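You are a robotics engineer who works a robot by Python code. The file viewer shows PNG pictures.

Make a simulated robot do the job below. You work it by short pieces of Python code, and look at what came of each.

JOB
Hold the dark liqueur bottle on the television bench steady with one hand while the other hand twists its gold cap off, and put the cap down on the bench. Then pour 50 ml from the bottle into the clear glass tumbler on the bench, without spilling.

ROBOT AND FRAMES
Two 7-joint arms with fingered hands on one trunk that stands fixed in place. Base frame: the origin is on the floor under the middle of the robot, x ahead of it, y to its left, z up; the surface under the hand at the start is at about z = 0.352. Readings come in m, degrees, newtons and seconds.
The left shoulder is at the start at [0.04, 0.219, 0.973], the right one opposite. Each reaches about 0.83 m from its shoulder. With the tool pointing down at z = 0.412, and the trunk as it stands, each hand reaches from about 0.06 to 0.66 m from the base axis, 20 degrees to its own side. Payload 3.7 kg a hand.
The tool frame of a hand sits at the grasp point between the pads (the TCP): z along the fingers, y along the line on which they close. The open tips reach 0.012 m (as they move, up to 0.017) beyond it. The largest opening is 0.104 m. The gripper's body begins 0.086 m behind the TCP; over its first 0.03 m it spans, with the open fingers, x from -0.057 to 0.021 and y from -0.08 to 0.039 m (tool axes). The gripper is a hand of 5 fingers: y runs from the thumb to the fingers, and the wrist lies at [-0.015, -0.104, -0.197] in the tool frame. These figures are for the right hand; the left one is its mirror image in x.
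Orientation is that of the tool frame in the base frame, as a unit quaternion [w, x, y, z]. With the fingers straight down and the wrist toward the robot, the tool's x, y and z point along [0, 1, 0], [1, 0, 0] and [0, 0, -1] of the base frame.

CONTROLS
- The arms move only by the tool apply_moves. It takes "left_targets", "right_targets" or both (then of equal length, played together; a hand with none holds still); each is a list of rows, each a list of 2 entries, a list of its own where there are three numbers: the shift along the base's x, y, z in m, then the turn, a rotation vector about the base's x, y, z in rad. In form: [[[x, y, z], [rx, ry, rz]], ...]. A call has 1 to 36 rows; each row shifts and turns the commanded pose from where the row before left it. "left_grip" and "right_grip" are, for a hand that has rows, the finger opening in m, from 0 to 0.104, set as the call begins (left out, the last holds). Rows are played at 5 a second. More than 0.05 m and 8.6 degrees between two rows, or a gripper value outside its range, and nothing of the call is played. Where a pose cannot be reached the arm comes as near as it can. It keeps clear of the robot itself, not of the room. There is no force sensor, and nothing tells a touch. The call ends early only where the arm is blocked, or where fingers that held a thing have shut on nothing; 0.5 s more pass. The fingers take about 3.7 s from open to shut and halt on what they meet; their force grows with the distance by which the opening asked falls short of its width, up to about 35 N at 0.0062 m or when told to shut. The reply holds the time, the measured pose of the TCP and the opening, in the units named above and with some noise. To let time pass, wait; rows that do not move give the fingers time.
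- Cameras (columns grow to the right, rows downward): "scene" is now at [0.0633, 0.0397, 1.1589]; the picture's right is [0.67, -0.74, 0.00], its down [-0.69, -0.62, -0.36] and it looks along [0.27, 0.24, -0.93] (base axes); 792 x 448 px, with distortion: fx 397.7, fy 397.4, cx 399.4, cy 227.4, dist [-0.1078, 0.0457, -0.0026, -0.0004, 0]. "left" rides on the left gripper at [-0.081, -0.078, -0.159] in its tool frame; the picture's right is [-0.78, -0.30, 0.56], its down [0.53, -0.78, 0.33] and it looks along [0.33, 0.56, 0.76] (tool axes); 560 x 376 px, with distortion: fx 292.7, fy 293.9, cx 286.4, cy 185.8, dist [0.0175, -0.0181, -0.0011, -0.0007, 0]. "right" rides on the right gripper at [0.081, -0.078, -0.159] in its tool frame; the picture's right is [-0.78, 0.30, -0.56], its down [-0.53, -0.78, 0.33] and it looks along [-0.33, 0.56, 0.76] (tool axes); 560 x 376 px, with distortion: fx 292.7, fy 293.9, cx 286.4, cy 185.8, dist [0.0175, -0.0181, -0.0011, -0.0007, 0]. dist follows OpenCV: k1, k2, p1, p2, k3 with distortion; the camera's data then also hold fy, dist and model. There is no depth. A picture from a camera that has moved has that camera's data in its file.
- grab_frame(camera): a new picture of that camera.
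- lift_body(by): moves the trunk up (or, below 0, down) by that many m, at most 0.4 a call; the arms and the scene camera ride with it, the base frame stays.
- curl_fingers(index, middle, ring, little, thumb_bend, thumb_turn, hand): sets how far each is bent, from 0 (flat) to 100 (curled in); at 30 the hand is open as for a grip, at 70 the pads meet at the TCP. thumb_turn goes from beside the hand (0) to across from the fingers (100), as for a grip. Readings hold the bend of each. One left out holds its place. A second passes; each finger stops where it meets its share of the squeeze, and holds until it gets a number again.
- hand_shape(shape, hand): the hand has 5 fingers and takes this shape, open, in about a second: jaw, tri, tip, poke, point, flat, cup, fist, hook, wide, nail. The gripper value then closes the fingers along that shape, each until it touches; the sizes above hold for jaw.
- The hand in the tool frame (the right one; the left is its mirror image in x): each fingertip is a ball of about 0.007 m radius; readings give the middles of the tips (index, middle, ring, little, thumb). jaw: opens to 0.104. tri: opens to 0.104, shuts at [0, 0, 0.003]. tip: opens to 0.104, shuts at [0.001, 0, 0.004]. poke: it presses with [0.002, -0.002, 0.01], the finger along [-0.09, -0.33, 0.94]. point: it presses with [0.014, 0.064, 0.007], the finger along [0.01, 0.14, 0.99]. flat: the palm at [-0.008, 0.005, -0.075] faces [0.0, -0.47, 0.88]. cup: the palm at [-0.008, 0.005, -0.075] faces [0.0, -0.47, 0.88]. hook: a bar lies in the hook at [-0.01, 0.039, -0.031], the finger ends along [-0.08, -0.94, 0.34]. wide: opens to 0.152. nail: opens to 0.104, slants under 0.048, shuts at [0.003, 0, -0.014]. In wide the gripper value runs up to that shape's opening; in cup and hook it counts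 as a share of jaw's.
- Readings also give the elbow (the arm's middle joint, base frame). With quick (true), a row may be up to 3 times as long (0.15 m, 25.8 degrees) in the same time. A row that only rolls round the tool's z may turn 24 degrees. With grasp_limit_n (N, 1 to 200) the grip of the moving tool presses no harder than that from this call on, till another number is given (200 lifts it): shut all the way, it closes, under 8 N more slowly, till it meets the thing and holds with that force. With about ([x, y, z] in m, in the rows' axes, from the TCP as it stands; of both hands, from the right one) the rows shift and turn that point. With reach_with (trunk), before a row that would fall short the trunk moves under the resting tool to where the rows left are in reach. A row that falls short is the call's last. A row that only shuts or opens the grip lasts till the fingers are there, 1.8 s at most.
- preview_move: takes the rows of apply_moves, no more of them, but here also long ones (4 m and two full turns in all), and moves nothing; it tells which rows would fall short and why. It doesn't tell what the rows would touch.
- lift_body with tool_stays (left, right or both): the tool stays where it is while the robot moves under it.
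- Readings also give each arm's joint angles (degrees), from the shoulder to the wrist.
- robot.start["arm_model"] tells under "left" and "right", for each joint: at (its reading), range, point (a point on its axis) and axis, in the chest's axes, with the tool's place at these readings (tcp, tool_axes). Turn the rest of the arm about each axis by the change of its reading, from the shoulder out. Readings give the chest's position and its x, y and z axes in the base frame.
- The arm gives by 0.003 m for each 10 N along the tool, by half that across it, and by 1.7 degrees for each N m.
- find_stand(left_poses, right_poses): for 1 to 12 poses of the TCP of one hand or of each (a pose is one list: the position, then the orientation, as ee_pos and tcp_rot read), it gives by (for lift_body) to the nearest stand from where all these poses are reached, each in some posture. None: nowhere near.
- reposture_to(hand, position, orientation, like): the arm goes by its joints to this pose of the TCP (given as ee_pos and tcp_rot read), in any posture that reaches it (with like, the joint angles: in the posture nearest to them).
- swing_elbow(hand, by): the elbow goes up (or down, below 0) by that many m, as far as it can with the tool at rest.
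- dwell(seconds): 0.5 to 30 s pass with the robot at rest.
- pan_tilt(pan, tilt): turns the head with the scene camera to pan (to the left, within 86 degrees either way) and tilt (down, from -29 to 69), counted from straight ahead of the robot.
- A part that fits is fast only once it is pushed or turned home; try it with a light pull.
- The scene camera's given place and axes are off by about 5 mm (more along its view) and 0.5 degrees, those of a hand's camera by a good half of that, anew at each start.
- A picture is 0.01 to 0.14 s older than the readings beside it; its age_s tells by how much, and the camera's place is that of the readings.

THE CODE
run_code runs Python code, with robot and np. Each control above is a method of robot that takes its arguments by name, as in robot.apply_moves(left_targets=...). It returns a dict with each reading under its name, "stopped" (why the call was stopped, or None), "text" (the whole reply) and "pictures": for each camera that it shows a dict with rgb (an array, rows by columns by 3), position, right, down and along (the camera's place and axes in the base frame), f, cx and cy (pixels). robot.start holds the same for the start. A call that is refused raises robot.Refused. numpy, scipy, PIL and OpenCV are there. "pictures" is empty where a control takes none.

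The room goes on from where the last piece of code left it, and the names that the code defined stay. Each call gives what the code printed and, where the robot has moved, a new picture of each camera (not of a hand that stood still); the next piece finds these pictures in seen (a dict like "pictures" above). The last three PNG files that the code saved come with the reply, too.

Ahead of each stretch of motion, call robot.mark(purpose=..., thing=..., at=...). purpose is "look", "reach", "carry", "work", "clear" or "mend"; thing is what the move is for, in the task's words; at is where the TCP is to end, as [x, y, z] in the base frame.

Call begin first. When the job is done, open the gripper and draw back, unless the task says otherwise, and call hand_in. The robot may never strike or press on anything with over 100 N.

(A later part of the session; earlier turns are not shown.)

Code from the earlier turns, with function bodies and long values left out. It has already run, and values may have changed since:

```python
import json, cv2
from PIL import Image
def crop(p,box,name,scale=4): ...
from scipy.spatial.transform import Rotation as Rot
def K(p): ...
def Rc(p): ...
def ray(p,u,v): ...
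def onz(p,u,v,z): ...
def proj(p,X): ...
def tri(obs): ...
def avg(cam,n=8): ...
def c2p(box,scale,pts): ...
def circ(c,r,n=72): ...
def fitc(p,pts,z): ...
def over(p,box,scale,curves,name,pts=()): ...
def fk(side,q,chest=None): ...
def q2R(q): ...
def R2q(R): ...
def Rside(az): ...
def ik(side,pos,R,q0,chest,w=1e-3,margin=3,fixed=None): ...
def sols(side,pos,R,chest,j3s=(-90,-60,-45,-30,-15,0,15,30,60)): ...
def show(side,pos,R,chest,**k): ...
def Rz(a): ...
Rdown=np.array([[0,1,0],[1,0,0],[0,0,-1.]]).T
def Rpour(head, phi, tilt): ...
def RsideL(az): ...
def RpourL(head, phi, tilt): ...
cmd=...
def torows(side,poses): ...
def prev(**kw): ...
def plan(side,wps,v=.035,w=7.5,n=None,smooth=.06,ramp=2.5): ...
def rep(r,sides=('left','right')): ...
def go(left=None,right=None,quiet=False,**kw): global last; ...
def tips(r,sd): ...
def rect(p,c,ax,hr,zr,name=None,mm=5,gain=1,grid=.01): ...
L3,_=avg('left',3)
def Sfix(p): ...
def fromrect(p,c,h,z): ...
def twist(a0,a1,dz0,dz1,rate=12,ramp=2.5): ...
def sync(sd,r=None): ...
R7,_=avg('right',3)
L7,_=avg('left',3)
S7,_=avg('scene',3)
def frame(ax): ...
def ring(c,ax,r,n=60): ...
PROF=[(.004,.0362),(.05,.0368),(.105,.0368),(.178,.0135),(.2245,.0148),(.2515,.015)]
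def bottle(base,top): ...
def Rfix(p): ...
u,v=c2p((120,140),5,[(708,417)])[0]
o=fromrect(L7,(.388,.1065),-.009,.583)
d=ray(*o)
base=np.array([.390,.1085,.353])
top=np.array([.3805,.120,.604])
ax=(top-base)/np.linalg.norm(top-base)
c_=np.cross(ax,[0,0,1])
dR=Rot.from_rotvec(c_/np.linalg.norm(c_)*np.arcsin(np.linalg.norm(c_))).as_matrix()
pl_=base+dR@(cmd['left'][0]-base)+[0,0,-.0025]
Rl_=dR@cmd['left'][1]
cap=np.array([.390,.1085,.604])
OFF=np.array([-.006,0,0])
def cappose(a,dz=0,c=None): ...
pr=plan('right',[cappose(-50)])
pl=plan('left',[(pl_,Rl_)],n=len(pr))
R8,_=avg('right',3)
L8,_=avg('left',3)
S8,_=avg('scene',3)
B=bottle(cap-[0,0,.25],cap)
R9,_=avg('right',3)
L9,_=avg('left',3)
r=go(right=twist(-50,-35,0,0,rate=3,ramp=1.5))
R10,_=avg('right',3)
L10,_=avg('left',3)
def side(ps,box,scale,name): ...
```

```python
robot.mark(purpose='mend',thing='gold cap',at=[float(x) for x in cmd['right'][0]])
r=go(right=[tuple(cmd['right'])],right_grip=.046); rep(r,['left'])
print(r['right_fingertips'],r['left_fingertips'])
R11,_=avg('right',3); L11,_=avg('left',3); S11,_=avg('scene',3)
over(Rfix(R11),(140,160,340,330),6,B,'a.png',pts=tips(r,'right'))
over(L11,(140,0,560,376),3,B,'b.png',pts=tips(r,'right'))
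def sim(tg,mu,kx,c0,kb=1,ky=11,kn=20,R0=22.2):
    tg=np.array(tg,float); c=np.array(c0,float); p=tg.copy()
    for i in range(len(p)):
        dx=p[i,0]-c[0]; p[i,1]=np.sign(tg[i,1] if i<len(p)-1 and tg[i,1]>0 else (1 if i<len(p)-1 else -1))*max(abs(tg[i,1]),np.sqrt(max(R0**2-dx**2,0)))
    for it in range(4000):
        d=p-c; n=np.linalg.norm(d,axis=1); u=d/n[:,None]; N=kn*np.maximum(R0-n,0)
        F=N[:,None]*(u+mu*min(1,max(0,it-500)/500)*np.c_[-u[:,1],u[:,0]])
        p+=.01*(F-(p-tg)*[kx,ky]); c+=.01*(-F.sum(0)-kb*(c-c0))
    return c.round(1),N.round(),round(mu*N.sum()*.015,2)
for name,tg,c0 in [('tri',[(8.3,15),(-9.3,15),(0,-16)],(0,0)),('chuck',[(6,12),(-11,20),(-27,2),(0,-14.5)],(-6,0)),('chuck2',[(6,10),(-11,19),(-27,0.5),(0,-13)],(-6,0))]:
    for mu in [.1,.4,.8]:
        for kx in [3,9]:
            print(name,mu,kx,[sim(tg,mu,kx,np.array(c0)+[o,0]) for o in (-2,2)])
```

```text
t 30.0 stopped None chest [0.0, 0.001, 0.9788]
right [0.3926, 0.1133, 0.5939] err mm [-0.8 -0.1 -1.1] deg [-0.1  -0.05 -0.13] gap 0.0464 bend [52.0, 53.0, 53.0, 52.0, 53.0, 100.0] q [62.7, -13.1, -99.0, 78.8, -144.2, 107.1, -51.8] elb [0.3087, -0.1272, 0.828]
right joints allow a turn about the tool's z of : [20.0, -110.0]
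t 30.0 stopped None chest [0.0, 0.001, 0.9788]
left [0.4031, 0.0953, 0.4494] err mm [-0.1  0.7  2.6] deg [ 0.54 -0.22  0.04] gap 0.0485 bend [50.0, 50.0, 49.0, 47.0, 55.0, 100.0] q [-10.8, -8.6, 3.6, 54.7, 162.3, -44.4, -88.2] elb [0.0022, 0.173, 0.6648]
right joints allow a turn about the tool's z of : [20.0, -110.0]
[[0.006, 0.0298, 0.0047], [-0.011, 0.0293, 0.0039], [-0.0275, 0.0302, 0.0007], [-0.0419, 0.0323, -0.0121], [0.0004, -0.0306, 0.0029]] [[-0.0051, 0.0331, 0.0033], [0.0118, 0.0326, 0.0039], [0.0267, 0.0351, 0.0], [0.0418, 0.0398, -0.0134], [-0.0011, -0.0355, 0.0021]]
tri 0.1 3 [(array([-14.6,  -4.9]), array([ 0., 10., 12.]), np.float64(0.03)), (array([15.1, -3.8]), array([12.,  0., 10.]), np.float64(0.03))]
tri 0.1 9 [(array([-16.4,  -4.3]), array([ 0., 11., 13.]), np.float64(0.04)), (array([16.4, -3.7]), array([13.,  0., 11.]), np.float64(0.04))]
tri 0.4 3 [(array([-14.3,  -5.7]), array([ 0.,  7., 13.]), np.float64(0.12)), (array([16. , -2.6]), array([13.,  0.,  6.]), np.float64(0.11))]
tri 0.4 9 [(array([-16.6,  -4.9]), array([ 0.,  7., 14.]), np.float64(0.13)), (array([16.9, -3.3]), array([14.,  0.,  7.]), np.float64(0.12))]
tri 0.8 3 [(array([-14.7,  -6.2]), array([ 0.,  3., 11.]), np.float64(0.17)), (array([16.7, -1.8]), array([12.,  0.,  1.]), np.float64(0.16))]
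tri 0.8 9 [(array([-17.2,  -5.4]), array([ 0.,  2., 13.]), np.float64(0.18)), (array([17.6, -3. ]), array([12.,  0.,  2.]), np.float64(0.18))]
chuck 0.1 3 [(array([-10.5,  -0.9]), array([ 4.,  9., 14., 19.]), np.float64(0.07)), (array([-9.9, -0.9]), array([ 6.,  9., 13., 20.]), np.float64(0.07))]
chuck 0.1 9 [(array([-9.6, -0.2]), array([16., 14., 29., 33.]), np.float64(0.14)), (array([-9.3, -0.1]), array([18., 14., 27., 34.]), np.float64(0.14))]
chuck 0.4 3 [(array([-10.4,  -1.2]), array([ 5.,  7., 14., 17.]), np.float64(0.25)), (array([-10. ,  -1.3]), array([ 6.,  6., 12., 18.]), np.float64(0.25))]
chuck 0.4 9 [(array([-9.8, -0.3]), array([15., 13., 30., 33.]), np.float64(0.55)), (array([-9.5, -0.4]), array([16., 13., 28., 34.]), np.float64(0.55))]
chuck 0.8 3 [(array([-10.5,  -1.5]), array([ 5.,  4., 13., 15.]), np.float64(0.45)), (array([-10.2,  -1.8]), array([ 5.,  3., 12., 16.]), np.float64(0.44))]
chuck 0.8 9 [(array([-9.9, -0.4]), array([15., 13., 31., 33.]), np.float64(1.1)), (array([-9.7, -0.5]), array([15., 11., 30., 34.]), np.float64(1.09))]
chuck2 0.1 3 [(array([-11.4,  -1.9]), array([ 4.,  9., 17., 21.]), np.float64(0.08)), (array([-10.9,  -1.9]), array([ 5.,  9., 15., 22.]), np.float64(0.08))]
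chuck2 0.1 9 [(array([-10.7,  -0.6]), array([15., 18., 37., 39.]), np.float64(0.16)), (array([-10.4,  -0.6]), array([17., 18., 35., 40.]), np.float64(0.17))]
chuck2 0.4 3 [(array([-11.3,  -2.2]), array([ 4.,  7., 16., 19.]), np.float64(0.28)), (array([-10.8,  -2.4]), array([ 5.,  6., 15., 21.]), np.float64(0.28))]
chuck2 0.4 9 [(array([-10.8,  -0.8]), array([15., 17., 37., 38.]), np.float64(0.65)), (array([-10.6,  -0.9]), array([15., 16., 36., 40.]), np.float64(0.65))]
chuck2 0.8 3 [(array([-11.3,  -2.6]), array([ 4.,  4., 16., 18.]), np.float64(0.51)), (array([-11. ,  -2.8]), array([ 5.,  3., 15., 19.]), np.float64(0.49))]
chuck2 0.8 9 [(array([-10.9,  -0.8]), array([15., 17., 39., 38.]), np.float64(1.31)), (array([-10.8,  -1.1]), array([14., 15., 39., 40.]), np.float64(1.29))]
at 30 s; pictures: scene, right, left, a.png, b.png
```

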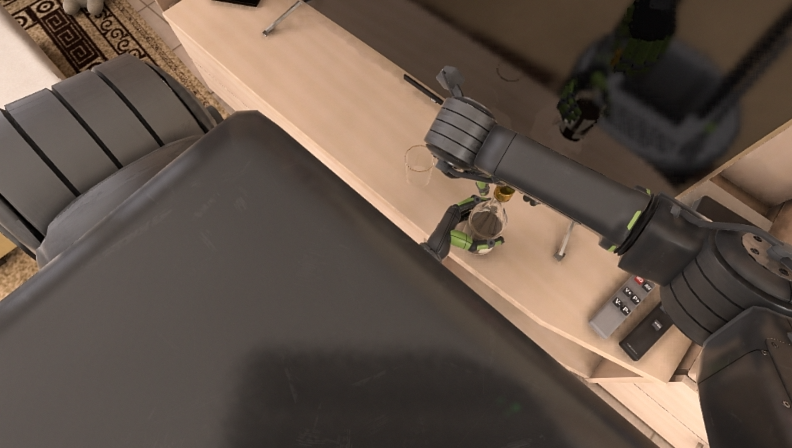

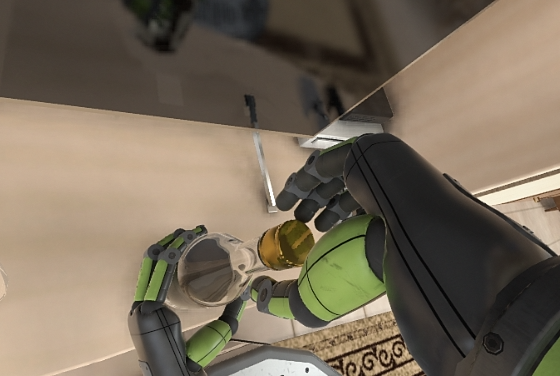

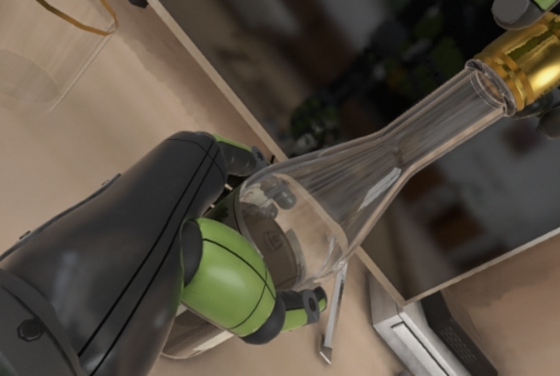

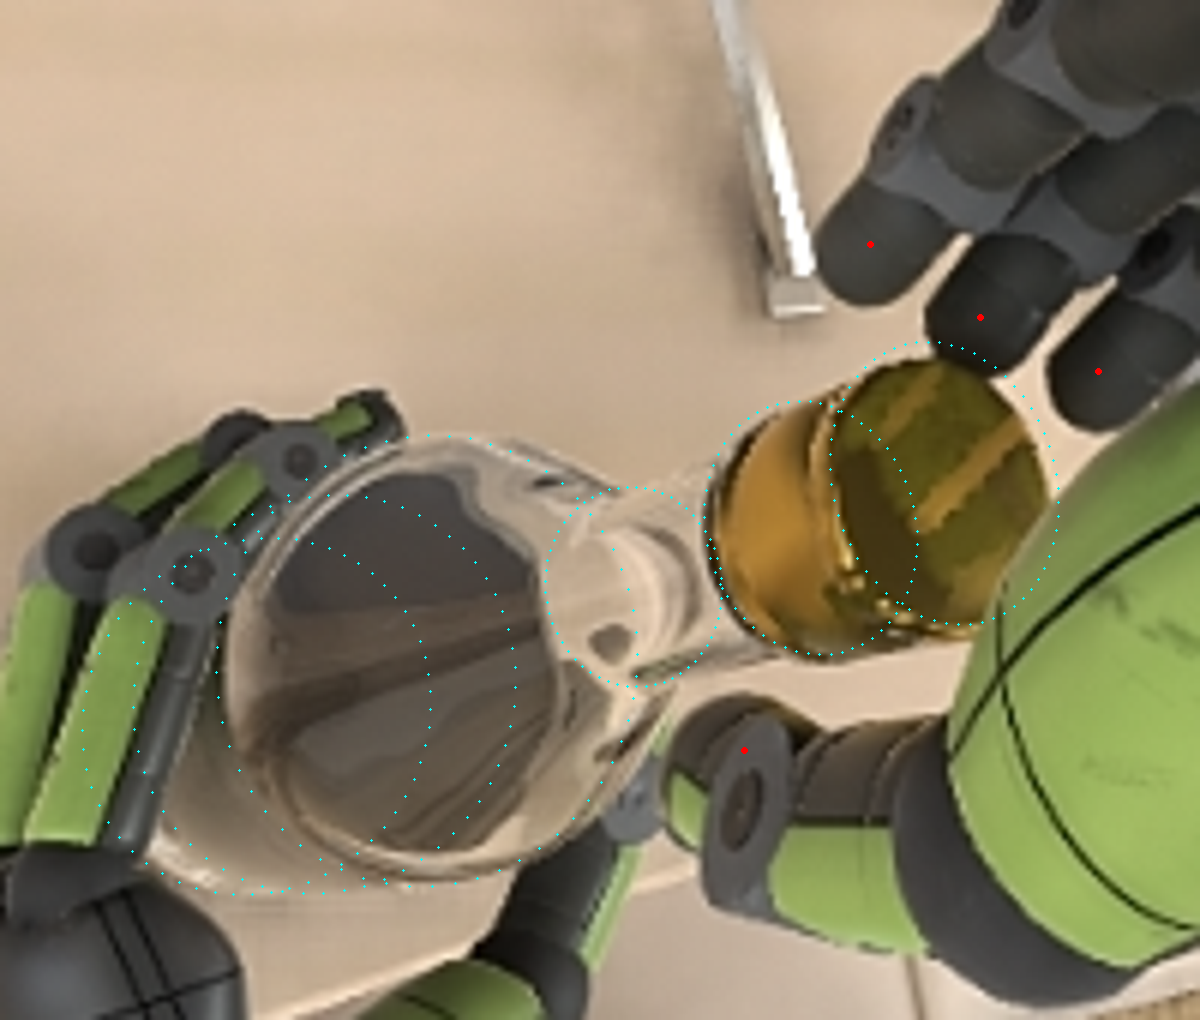

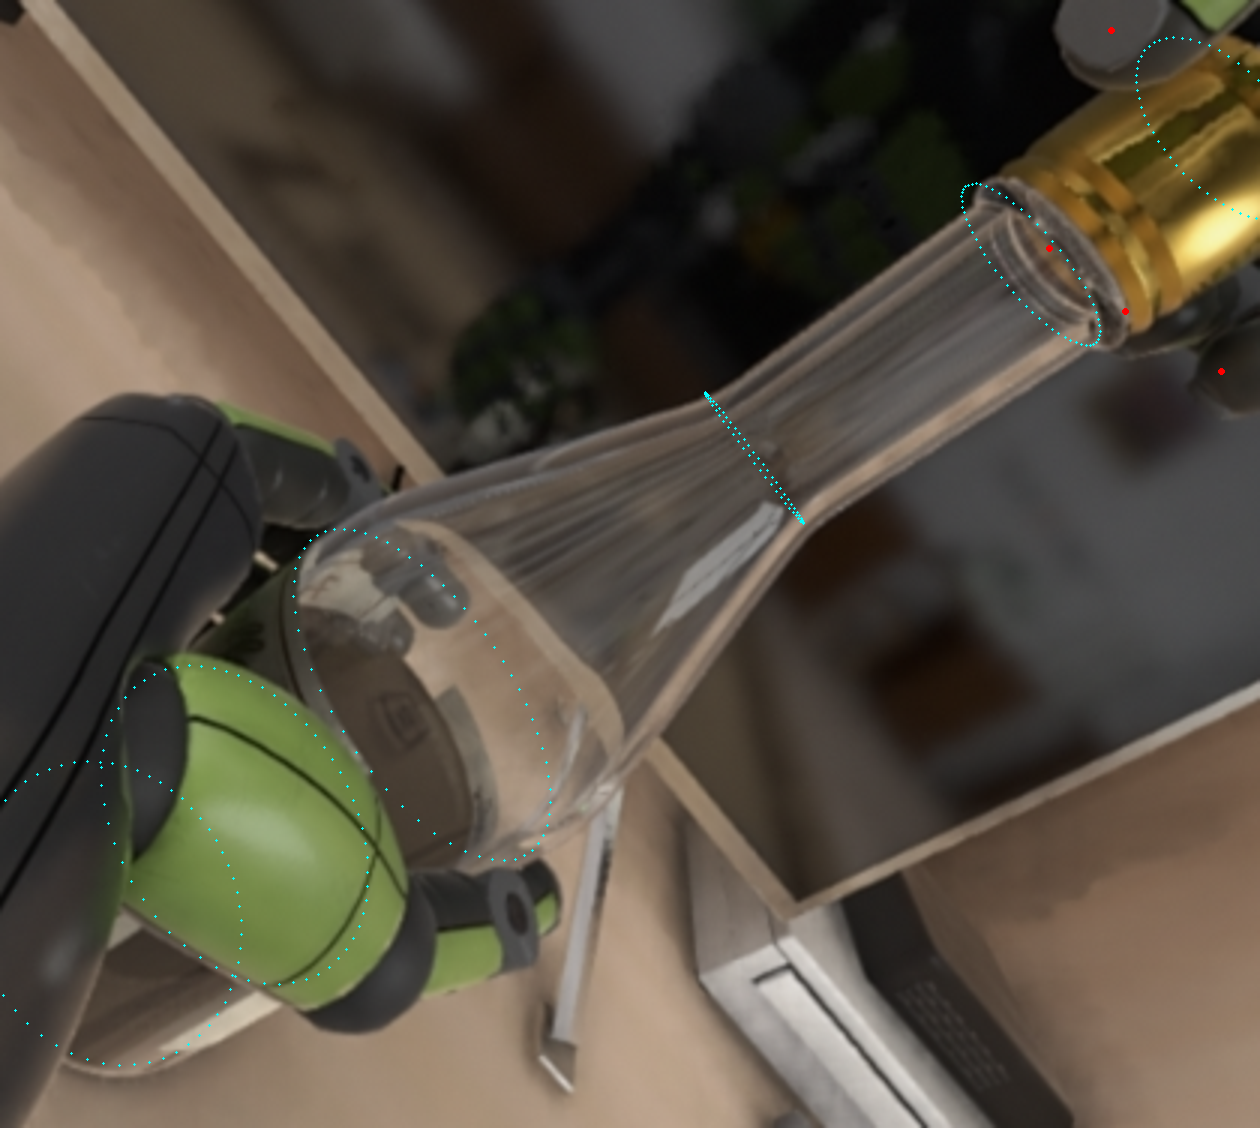

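```python
robot.mark(purpose='reach',thing='gold cap',at=[float(x) for x in cmd['right'][0]])
last=r=robot.curl_fingers(hand='right',index=57,middle=55,ring=72.5,little=60,thumb_bend=56,thumb_turn=100)
rep(r,['right']); print(r['right_fingertips'])
R12,_=avg('right',2)
if r['right_bend'][2]>=69:
    last=r=robot.curl_fingers(hand='right',index=67,middle=60.5,thumb_bend=64.5)
    rep(r); print(r['right_fingertips'])
R13,_=avg('right',2); L13,_=avg('left',3)
side([R12,R13],(230,180,350,300),6,'a.png')
over(L13,(420,0,560,150),6,[],'c.png',pts=tips(r,'right'))
```

```text
t 31.3 stopped None chest [-0.0002, 0.001, 0.9788]
right [0.3927, 0.113, 0.5939] err mm [-0.7 -0.4 -1.1] deg [-0.1  -0.05 -0.13] gap 0.0364 bend [56.0, 55.0, 72.0, 60.0, 57.0, 100.0] q [62.7, -13.1, -99.0, 78.8, -144.3, 107.0, -51.8] elb [0.3087, -0.1272, 0.828]
[[0.0057, 0.026, 0.0038], [-0.011, 0.0265, 0.0043], [-0.0271, 0.0011, -0.0025], [-0.0422, 0.0236, -0.012], [-0.0003, -0.0259, 0.0027]]
t 32.3 stopped None chest [-0.0001, 0.0011, 0.9788]
left [0.4028, 0.0956, 0.448] err mm [-0.4  1.   1.2] deg [0.54 0.21 0.08] gap 0.0486 bend [50.0, 50.0, 49.0, 43.0, 55.0, 100.0] q [-11.0, -8.6, 3.6, 55.1, 162.3, -44.0, -88.1] elb [-0.0, 0.1762, 0.6634]
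right [0.3923, 0.1137, 0.5938] err mm [-1.1  0.3 -1.2] deg [-0.1  -0.05 -0.13] gap 0.0206 bend [61.0, 59.0, 72.0, 60.0, 63.0, 100.0] q [62.6, -13.2, -99.0, 78.7, -144.3, 107.1, -51.7] elb [0.3087, -0.1272, 0.828]
[[0.007, 0.0167, 0.0055], [-0.0094, 0.0202, 0.0039], [-0.0271, 0.0011, -0.0025], [-0.0431, 0.0237, -0.0118], [0.0003, -0.0178, 0.0031]]
at 32 s; pictures: scene, right, a.png, c.png
```

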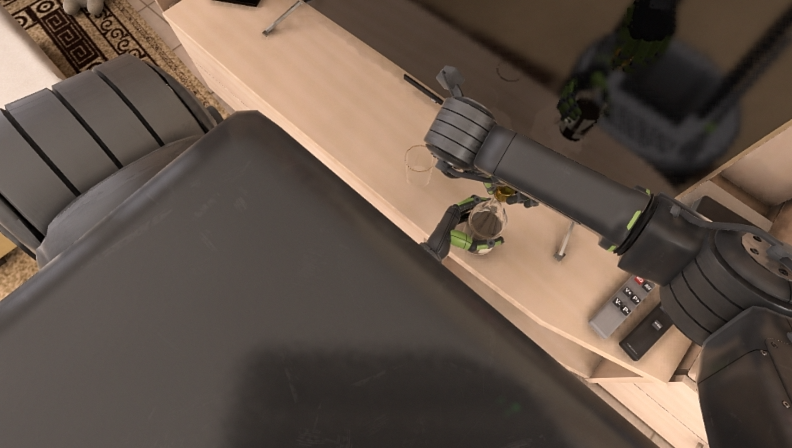

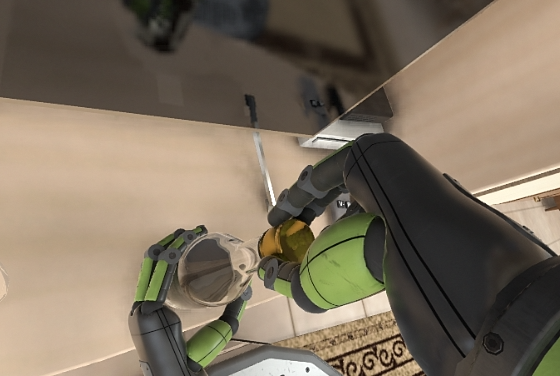

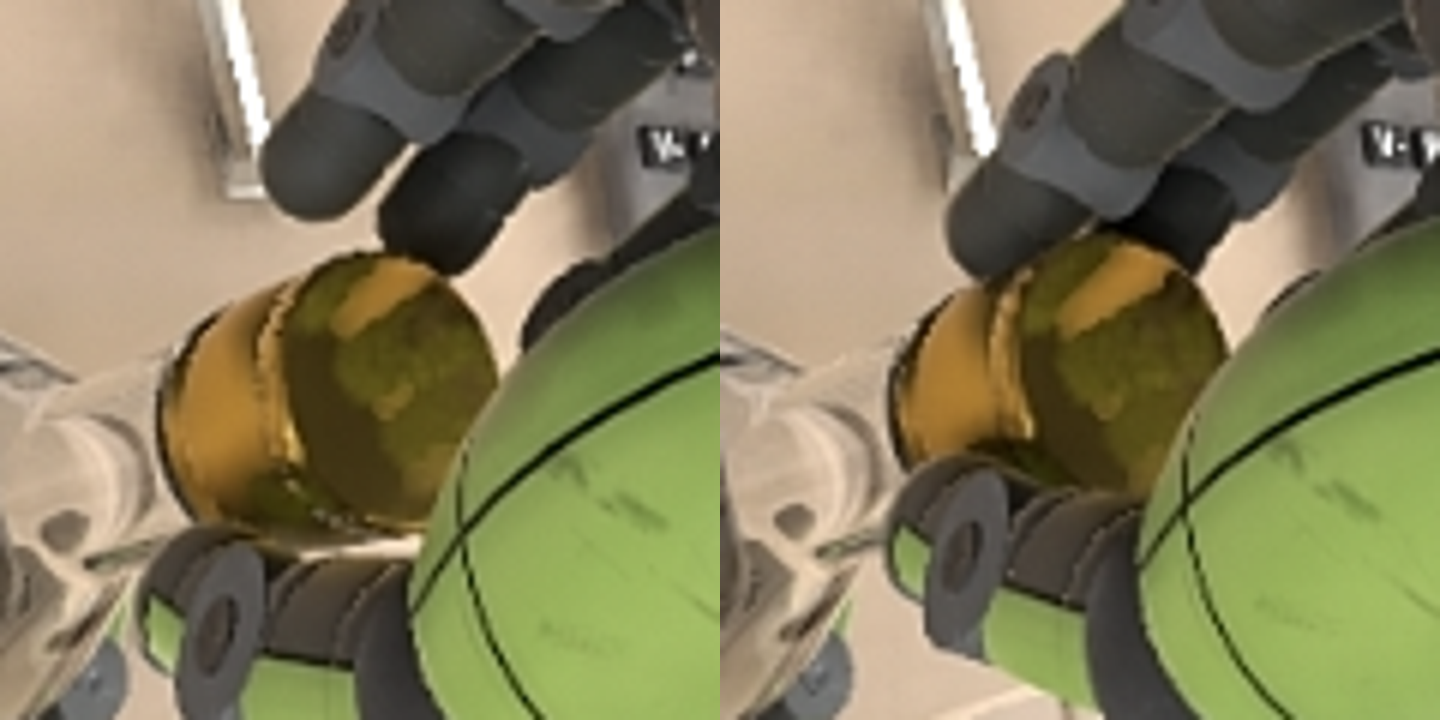

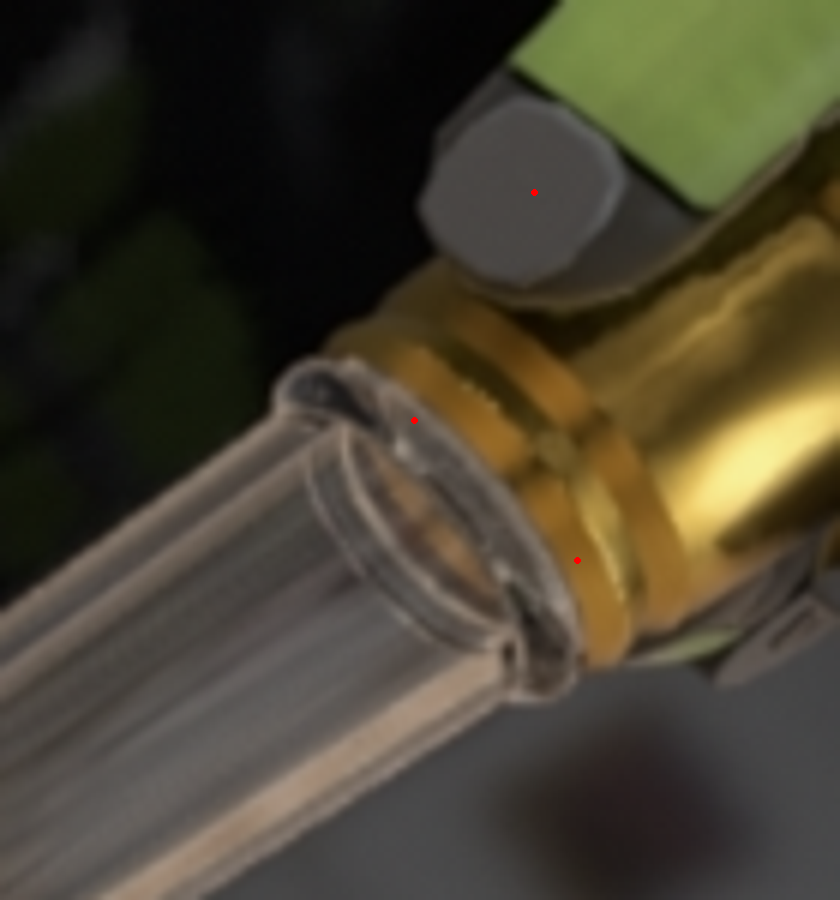

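```python
OFF=np.array([-.006,.001,0]); cap=np.array([.3895,.1082,.604])
robot.mark(purpose='work',thing='twist the gold cap off',at=[float(x) for x in cappose(100)[0]])
r=go(right=twist(-35,0,0,.0005,rate=4,ramp=1.5)); rep(r,['left'])
print(r['right_fingertips'],r['left_fingertips'])
R14,_=avg('right',3); L14,_=avg('left',3)
side([R13,R14],(230,180,350,300),6,'a.png')
side([L13,L14],(440,10,560,140),7,'b.png')
side([L13,L14],(160,140,360,370),4,'c.png')
```

```text
t 35.0 stopped None chest [0.0004, 0.0011, 0.9779]
right [0.3879, 0.114, 0.5945] err mm [-0.6 -0.2 -1. ] deg [ 0.32  0.16 -0.4 ] gap 0.0189 bend [62.0, 60.0, 72.0, 60.0, 63.0, 100.0] q [62.3, -1.8, -99.3, 94.9, -154.6, 92.1, -78.2] elb [0.3161, -0.1876, 0.8225]
right joints allow a turn about the tool's z of : [60.0, -80.0]
t 35.0 stopped None chest [0.0004, 0.0011, 0.9779]
left [0.4023, 0.0961, 0.4487] err mm [-0.9  1.5  1.9] deg [0.19 0.18 0.23] gap 0.0487 bend [50.0, 50.0, 49.0, 43.0, 55.0, 100.0] q [-11.3, -8.8, 3.7, 55.8, 162.4, -43.6, -87.9] elb [-0.0021, 0.1713, 0.6626]
right joints allow a turn about the tool's z of : [60.0, -80.0]
[[0.0076, 0.0159, 0.0058], [-0.0108, 0.0196, 0.0037], [-0.0261, 0.0005, -0.0033], [-0.0419, 0.0225, -0.0119], [0.0031, -0.0179, 0.0029]] [[-0.0071, 0.0334, 0.0029], [0.0099, 0.0346, 0.0043], [0.0268, 0.0363, 0.0005], [0.041, 0.044, -0.0124], [0.0, -0.0353, 0.0017]]
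at 35 s; pictures: scene, right, a.png, b.png, c.png
```

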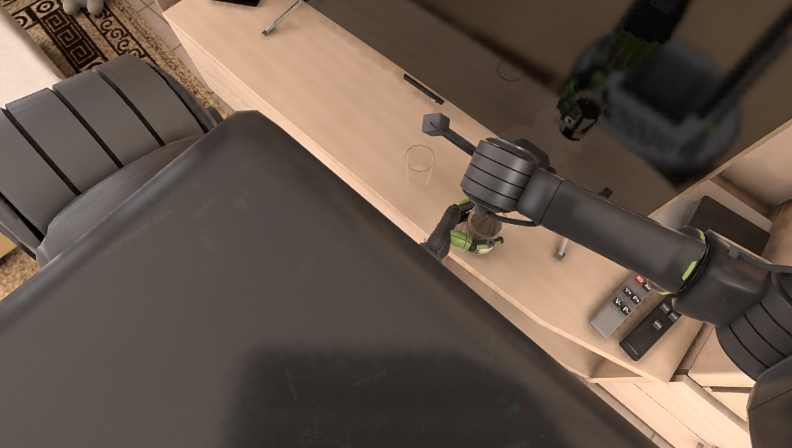

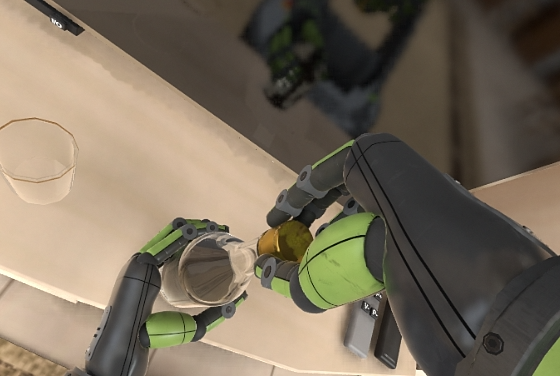

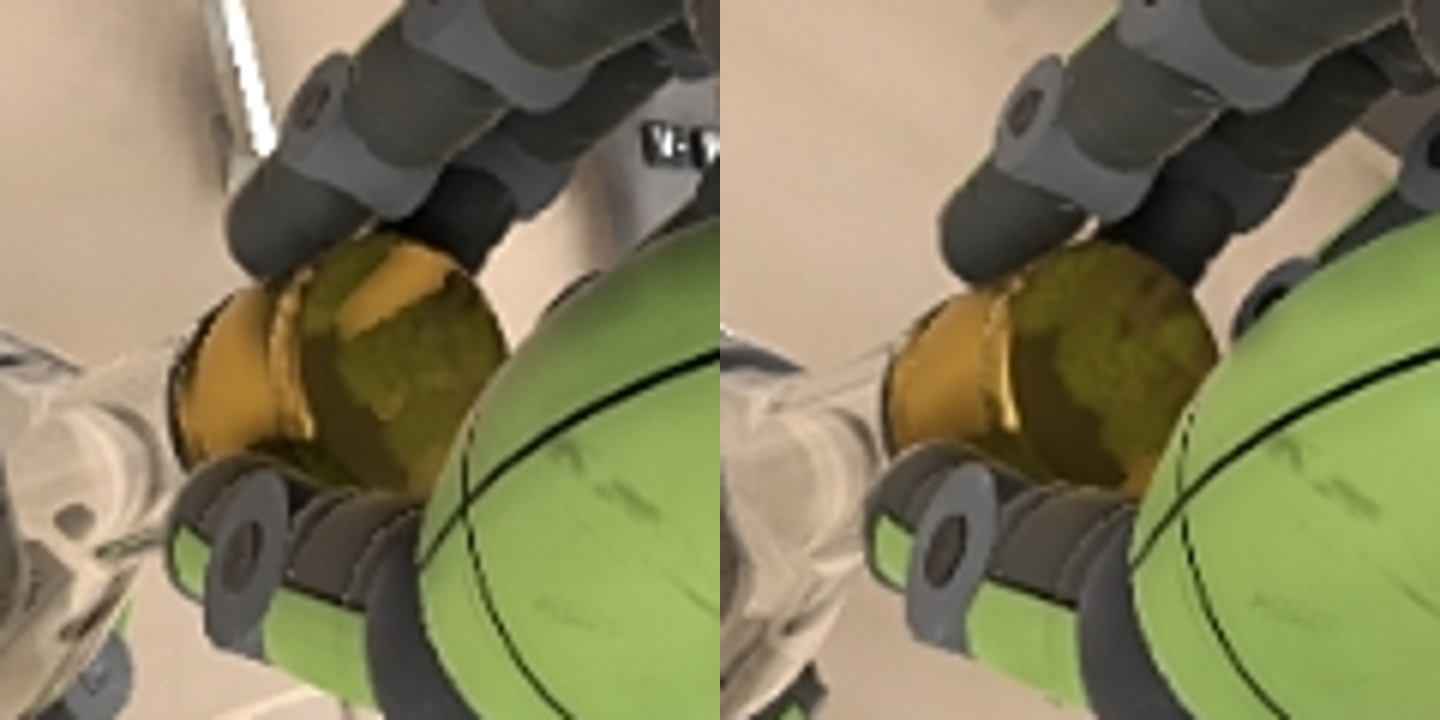

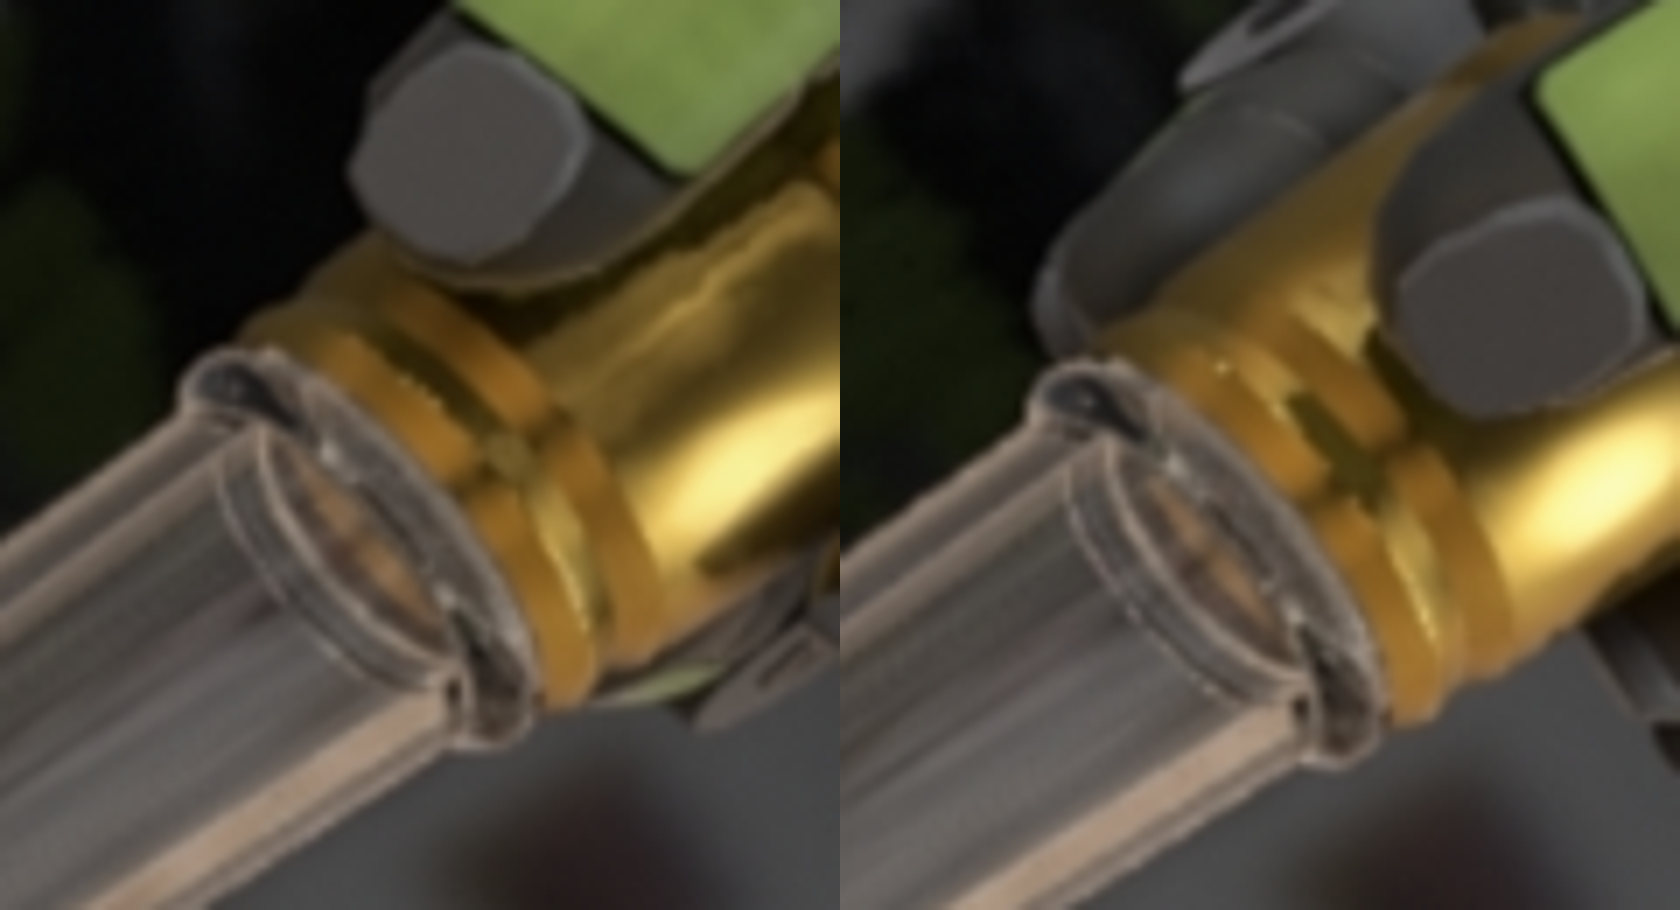

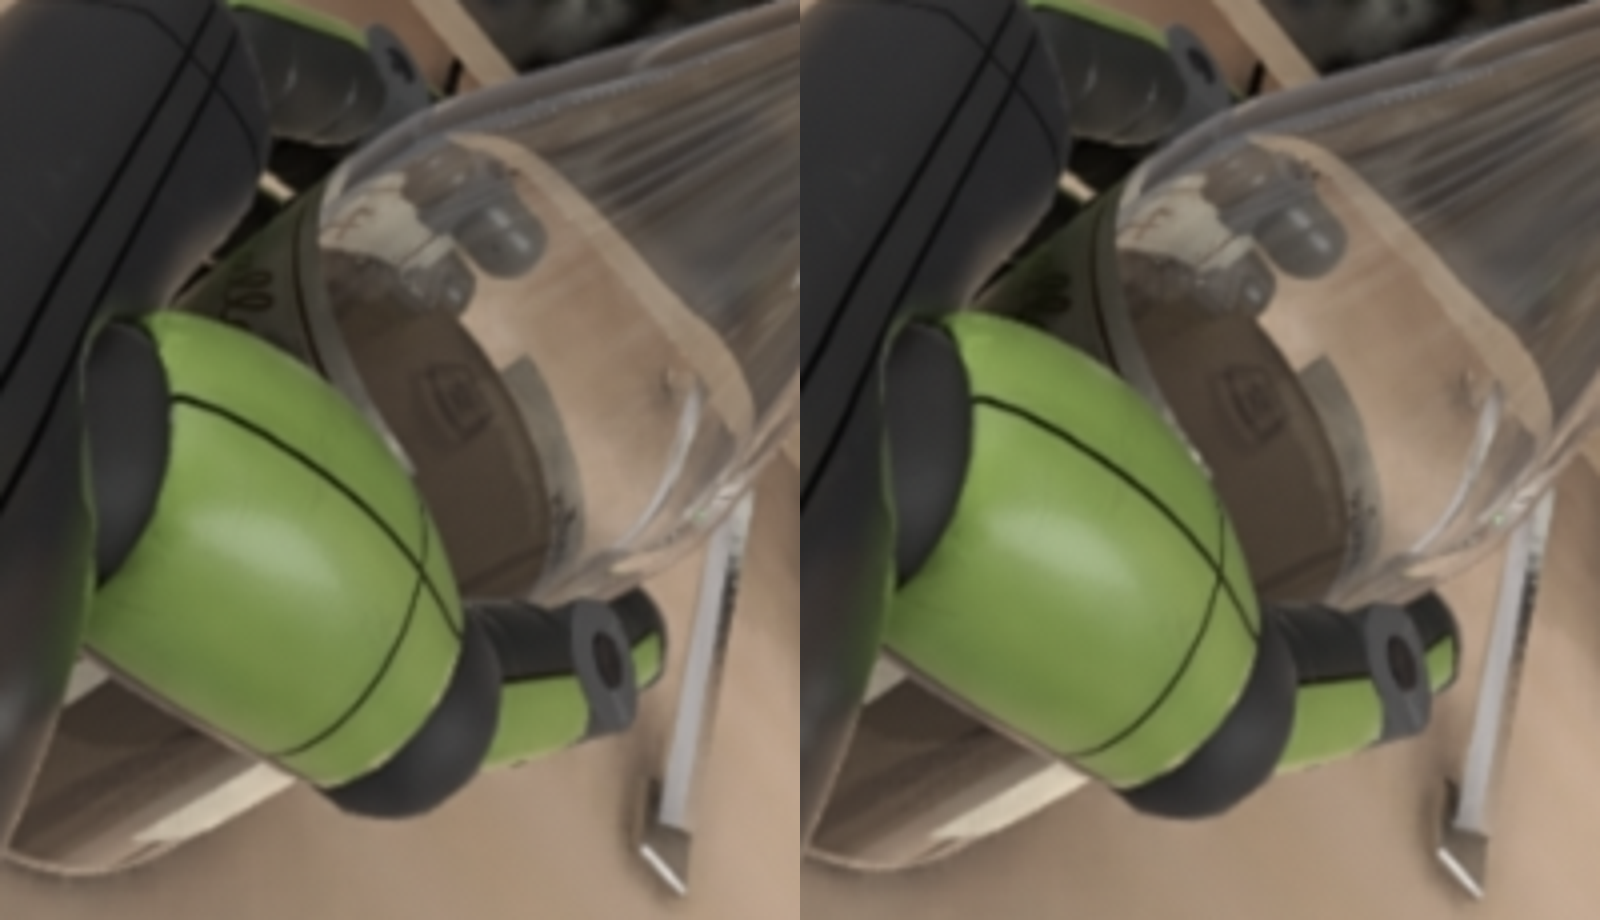

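```python
last=r=robot.curl_fingers(hand='right',index=67,middle=62.5,thumb_bend=66.5)
rep(r,['right']); print(r['right_fingertips'])
prev(right=twist(0,100,.0005,.0015,rate=6))
if r['right_fingertips'][4][1]<-.013:
    r=go(right=twist(0,90,.0005,.0015,rate=6)); rep(r,['left'])
    print(r['right_fingertips'],r['left_fingertips'])
R15,_=avg('right',3); L15,_=avg('left',3)
side([R14,R15],(230,180,350,300),6,'a.png')
side([L14,L15],(440,10,560,140),7,'b.png')
```

```text
t 36.3 stopped None chest [0.0001, 0.0011, 0.978]
right [0.3878, 0.1158, 0.5962] err mm [-0.7  1.6  0.7] deg [ 0.16 -0.16  0.  ] gap 0.0174 bend [65.0, 60.0, 72.0, 60.0, 66.0, 100.0] q [62.6, -1.9, -99.4, 95.0, -154.6, 92.0, -78.4] elb [0.322, -0.19, 0.8233]
[[0.0062, 0.0114, 0.0054], [-0.0107, 0.0176, 0.006], [-0.0279, 0.0027, -0.0038], [-0.0437, 0.0226, -0.012], [0.0019, -0.0203, 0.0037]]
every row is in reach
t 40.8 stopped None chest [0.0004, 0.001, 0.9781]
right [0.3866, 0.1084, 0.597] err mm [3.1 1.2 0.5] deg [ 0.11 -0.23  0.11] gap 0.0201 bend [58.0, 69.0, 72.0, 60.0, 66.0, 100.0] q [103.2, -8.5, -146.0, 89.7, -138.9, -7.2, -116.7] elb [0.3491, -0.1599, 1.0257]
right joints allow a turn about the tool's z of : [160.0, 0.0]
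t 40.8 stopped None chest [0.0004, 0.001, 0.9781]
left [0.3999, 0.0921, 0.4484] err mm [-3.3 -2.5  1.6] deg [ 1.71 -1.23  0.21] gap 0.0475 bend [54.0, 54.0, 52.0, 43.0, 50.0, 100.0] q [-11.0, -9.2, 4.1, 54.3, 162.1, -45.9, -89.9] elb [-0.0017, 0.1703, 0.6622]
right joints allow a turn about the tool's z of : [160.0, 0.0]
[[0.0101, 0.0202, 0.0067], [-0.0099, 0.0077, 0.0034], [-0.0259, 0.0029, -0.0038], [-0.0422, 0.0229, -0.0128], [-0.0033, -0.0119, 0.0035]] [[-0.0085, 0.0284, 0.0029], [0.0104, 0.0291, 0.0032], [0.0273, 0.0315, 0.0], [0.041, 0.0448, -0.0127], [0.0032, -0.0335, 0.0011]]
at 41 s; pictures: scene, right, left, a.png, b.png
```

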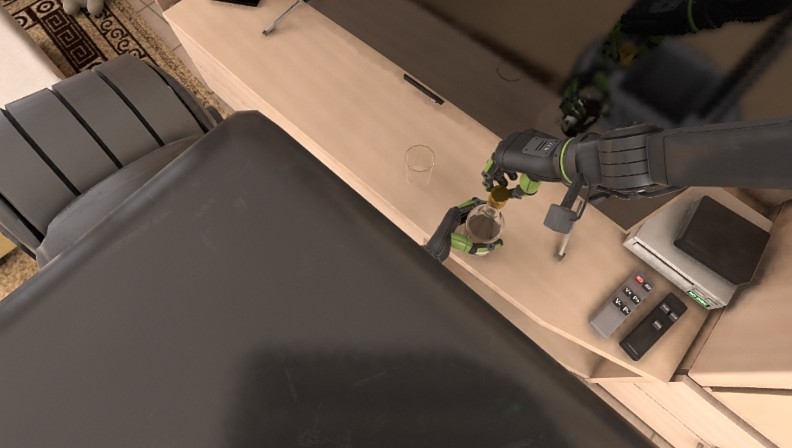

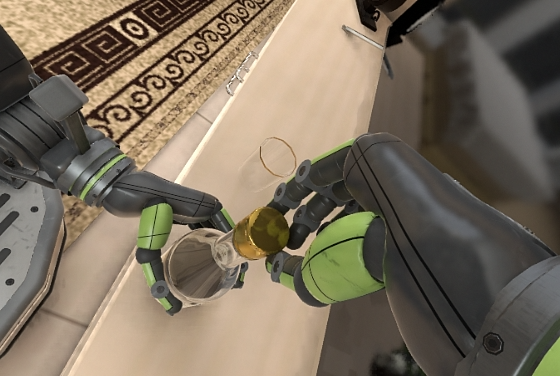

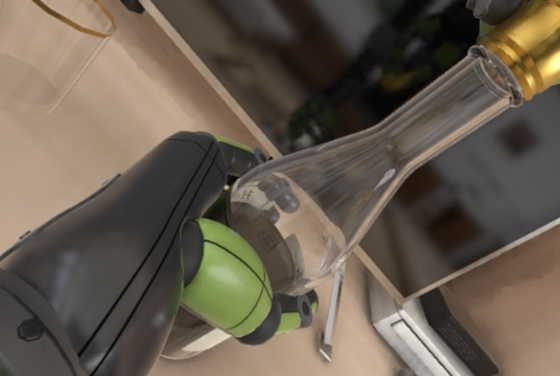

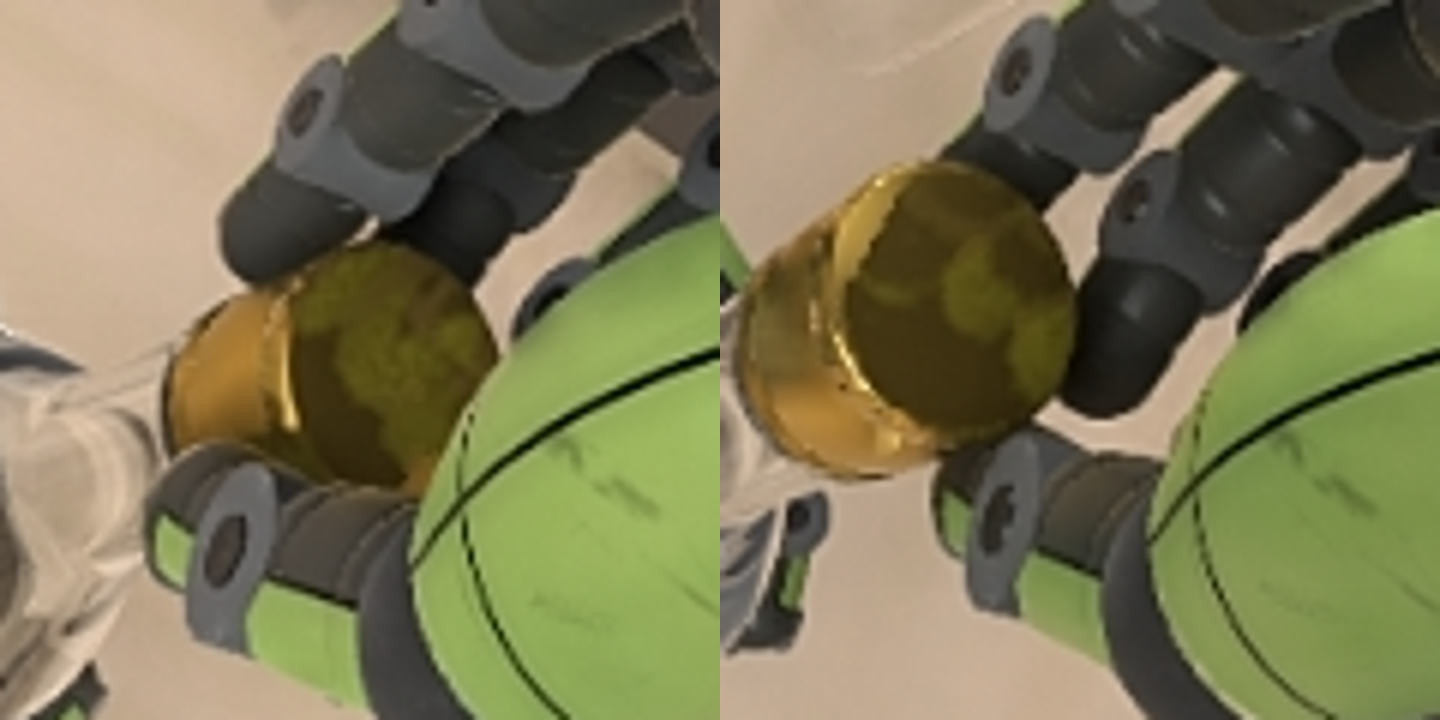

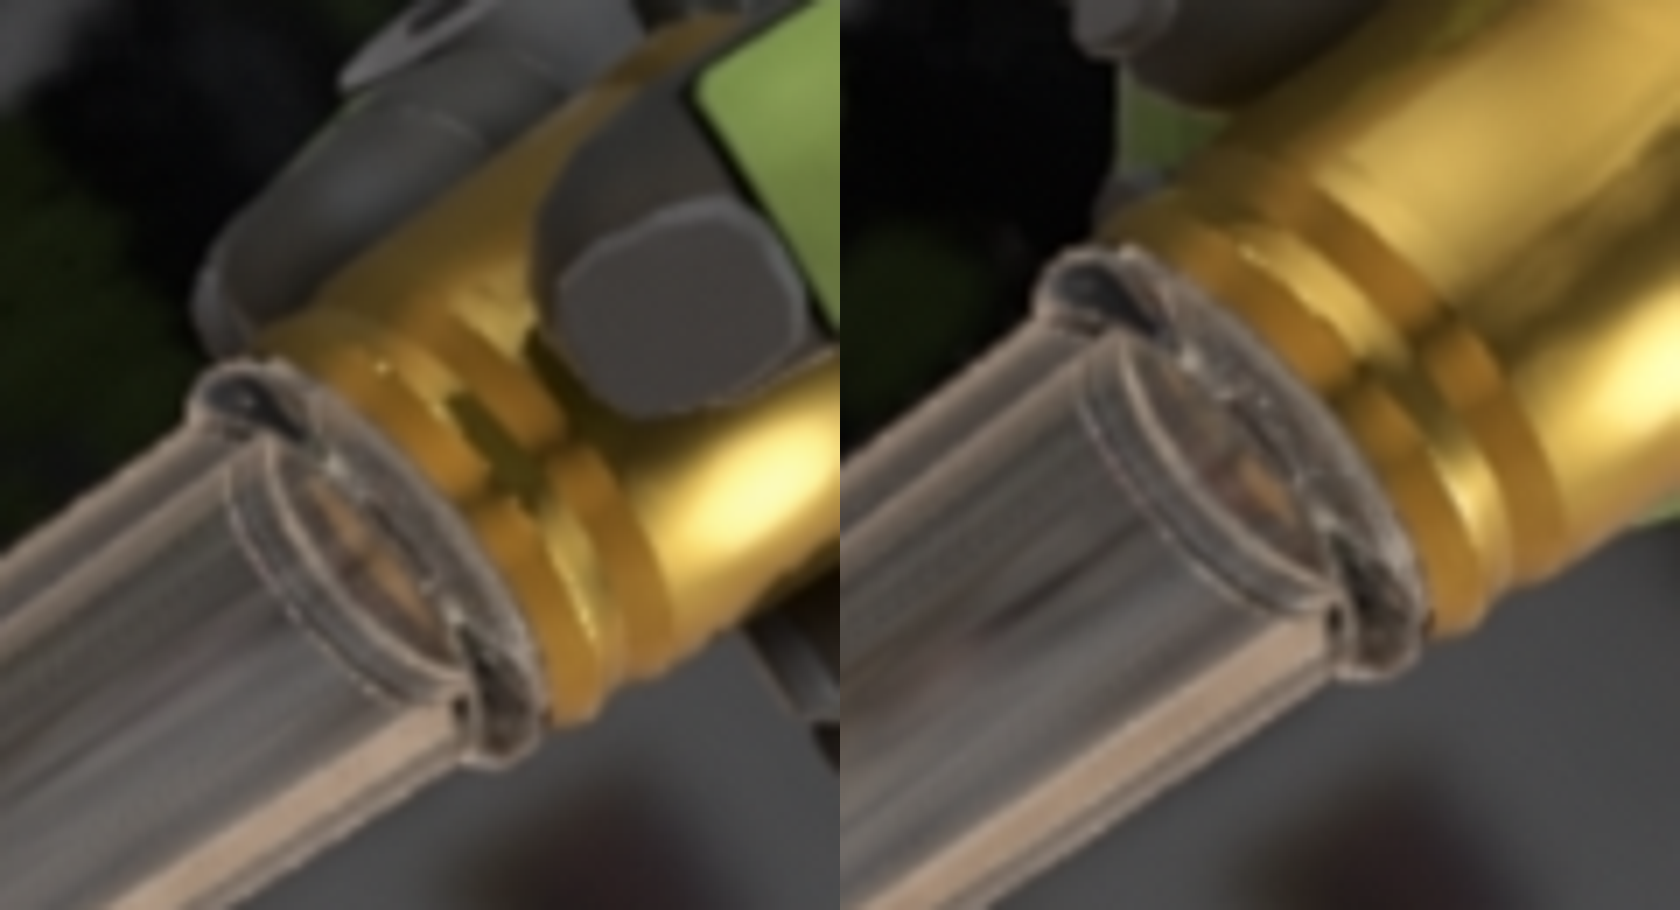

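```python
L15,_=avg('left',10)
def enh(p,box,scale,g=5):
    a=np.array(Image.fromarray(p['rgb']).crop(box).convert('L')).astype(np.float32)
    a=np.log(a+20); h=(a-cv2.GaussianBlur(a,(0,0),2.0))*g*200+128
    return cv2.resize(np.clip(h,0,255).astype(np.uint8),None,fx=scale,fy=scale,interpolation=cv2.INTER_CUBIC)
box=(460,0,560,130)
Image.fromarray(np.vstack([np.hstack([enh(p,box,5) for p in (L3,L7,L8)]),np.hstack([enh(p,box,5) for p in (L11,L14,L15)])])).save('a.png')
side([L3,L8,L15],(470,0,560,125),6,'b.png')
```

```text
at 41 s; pictures: a.png, b.png
```

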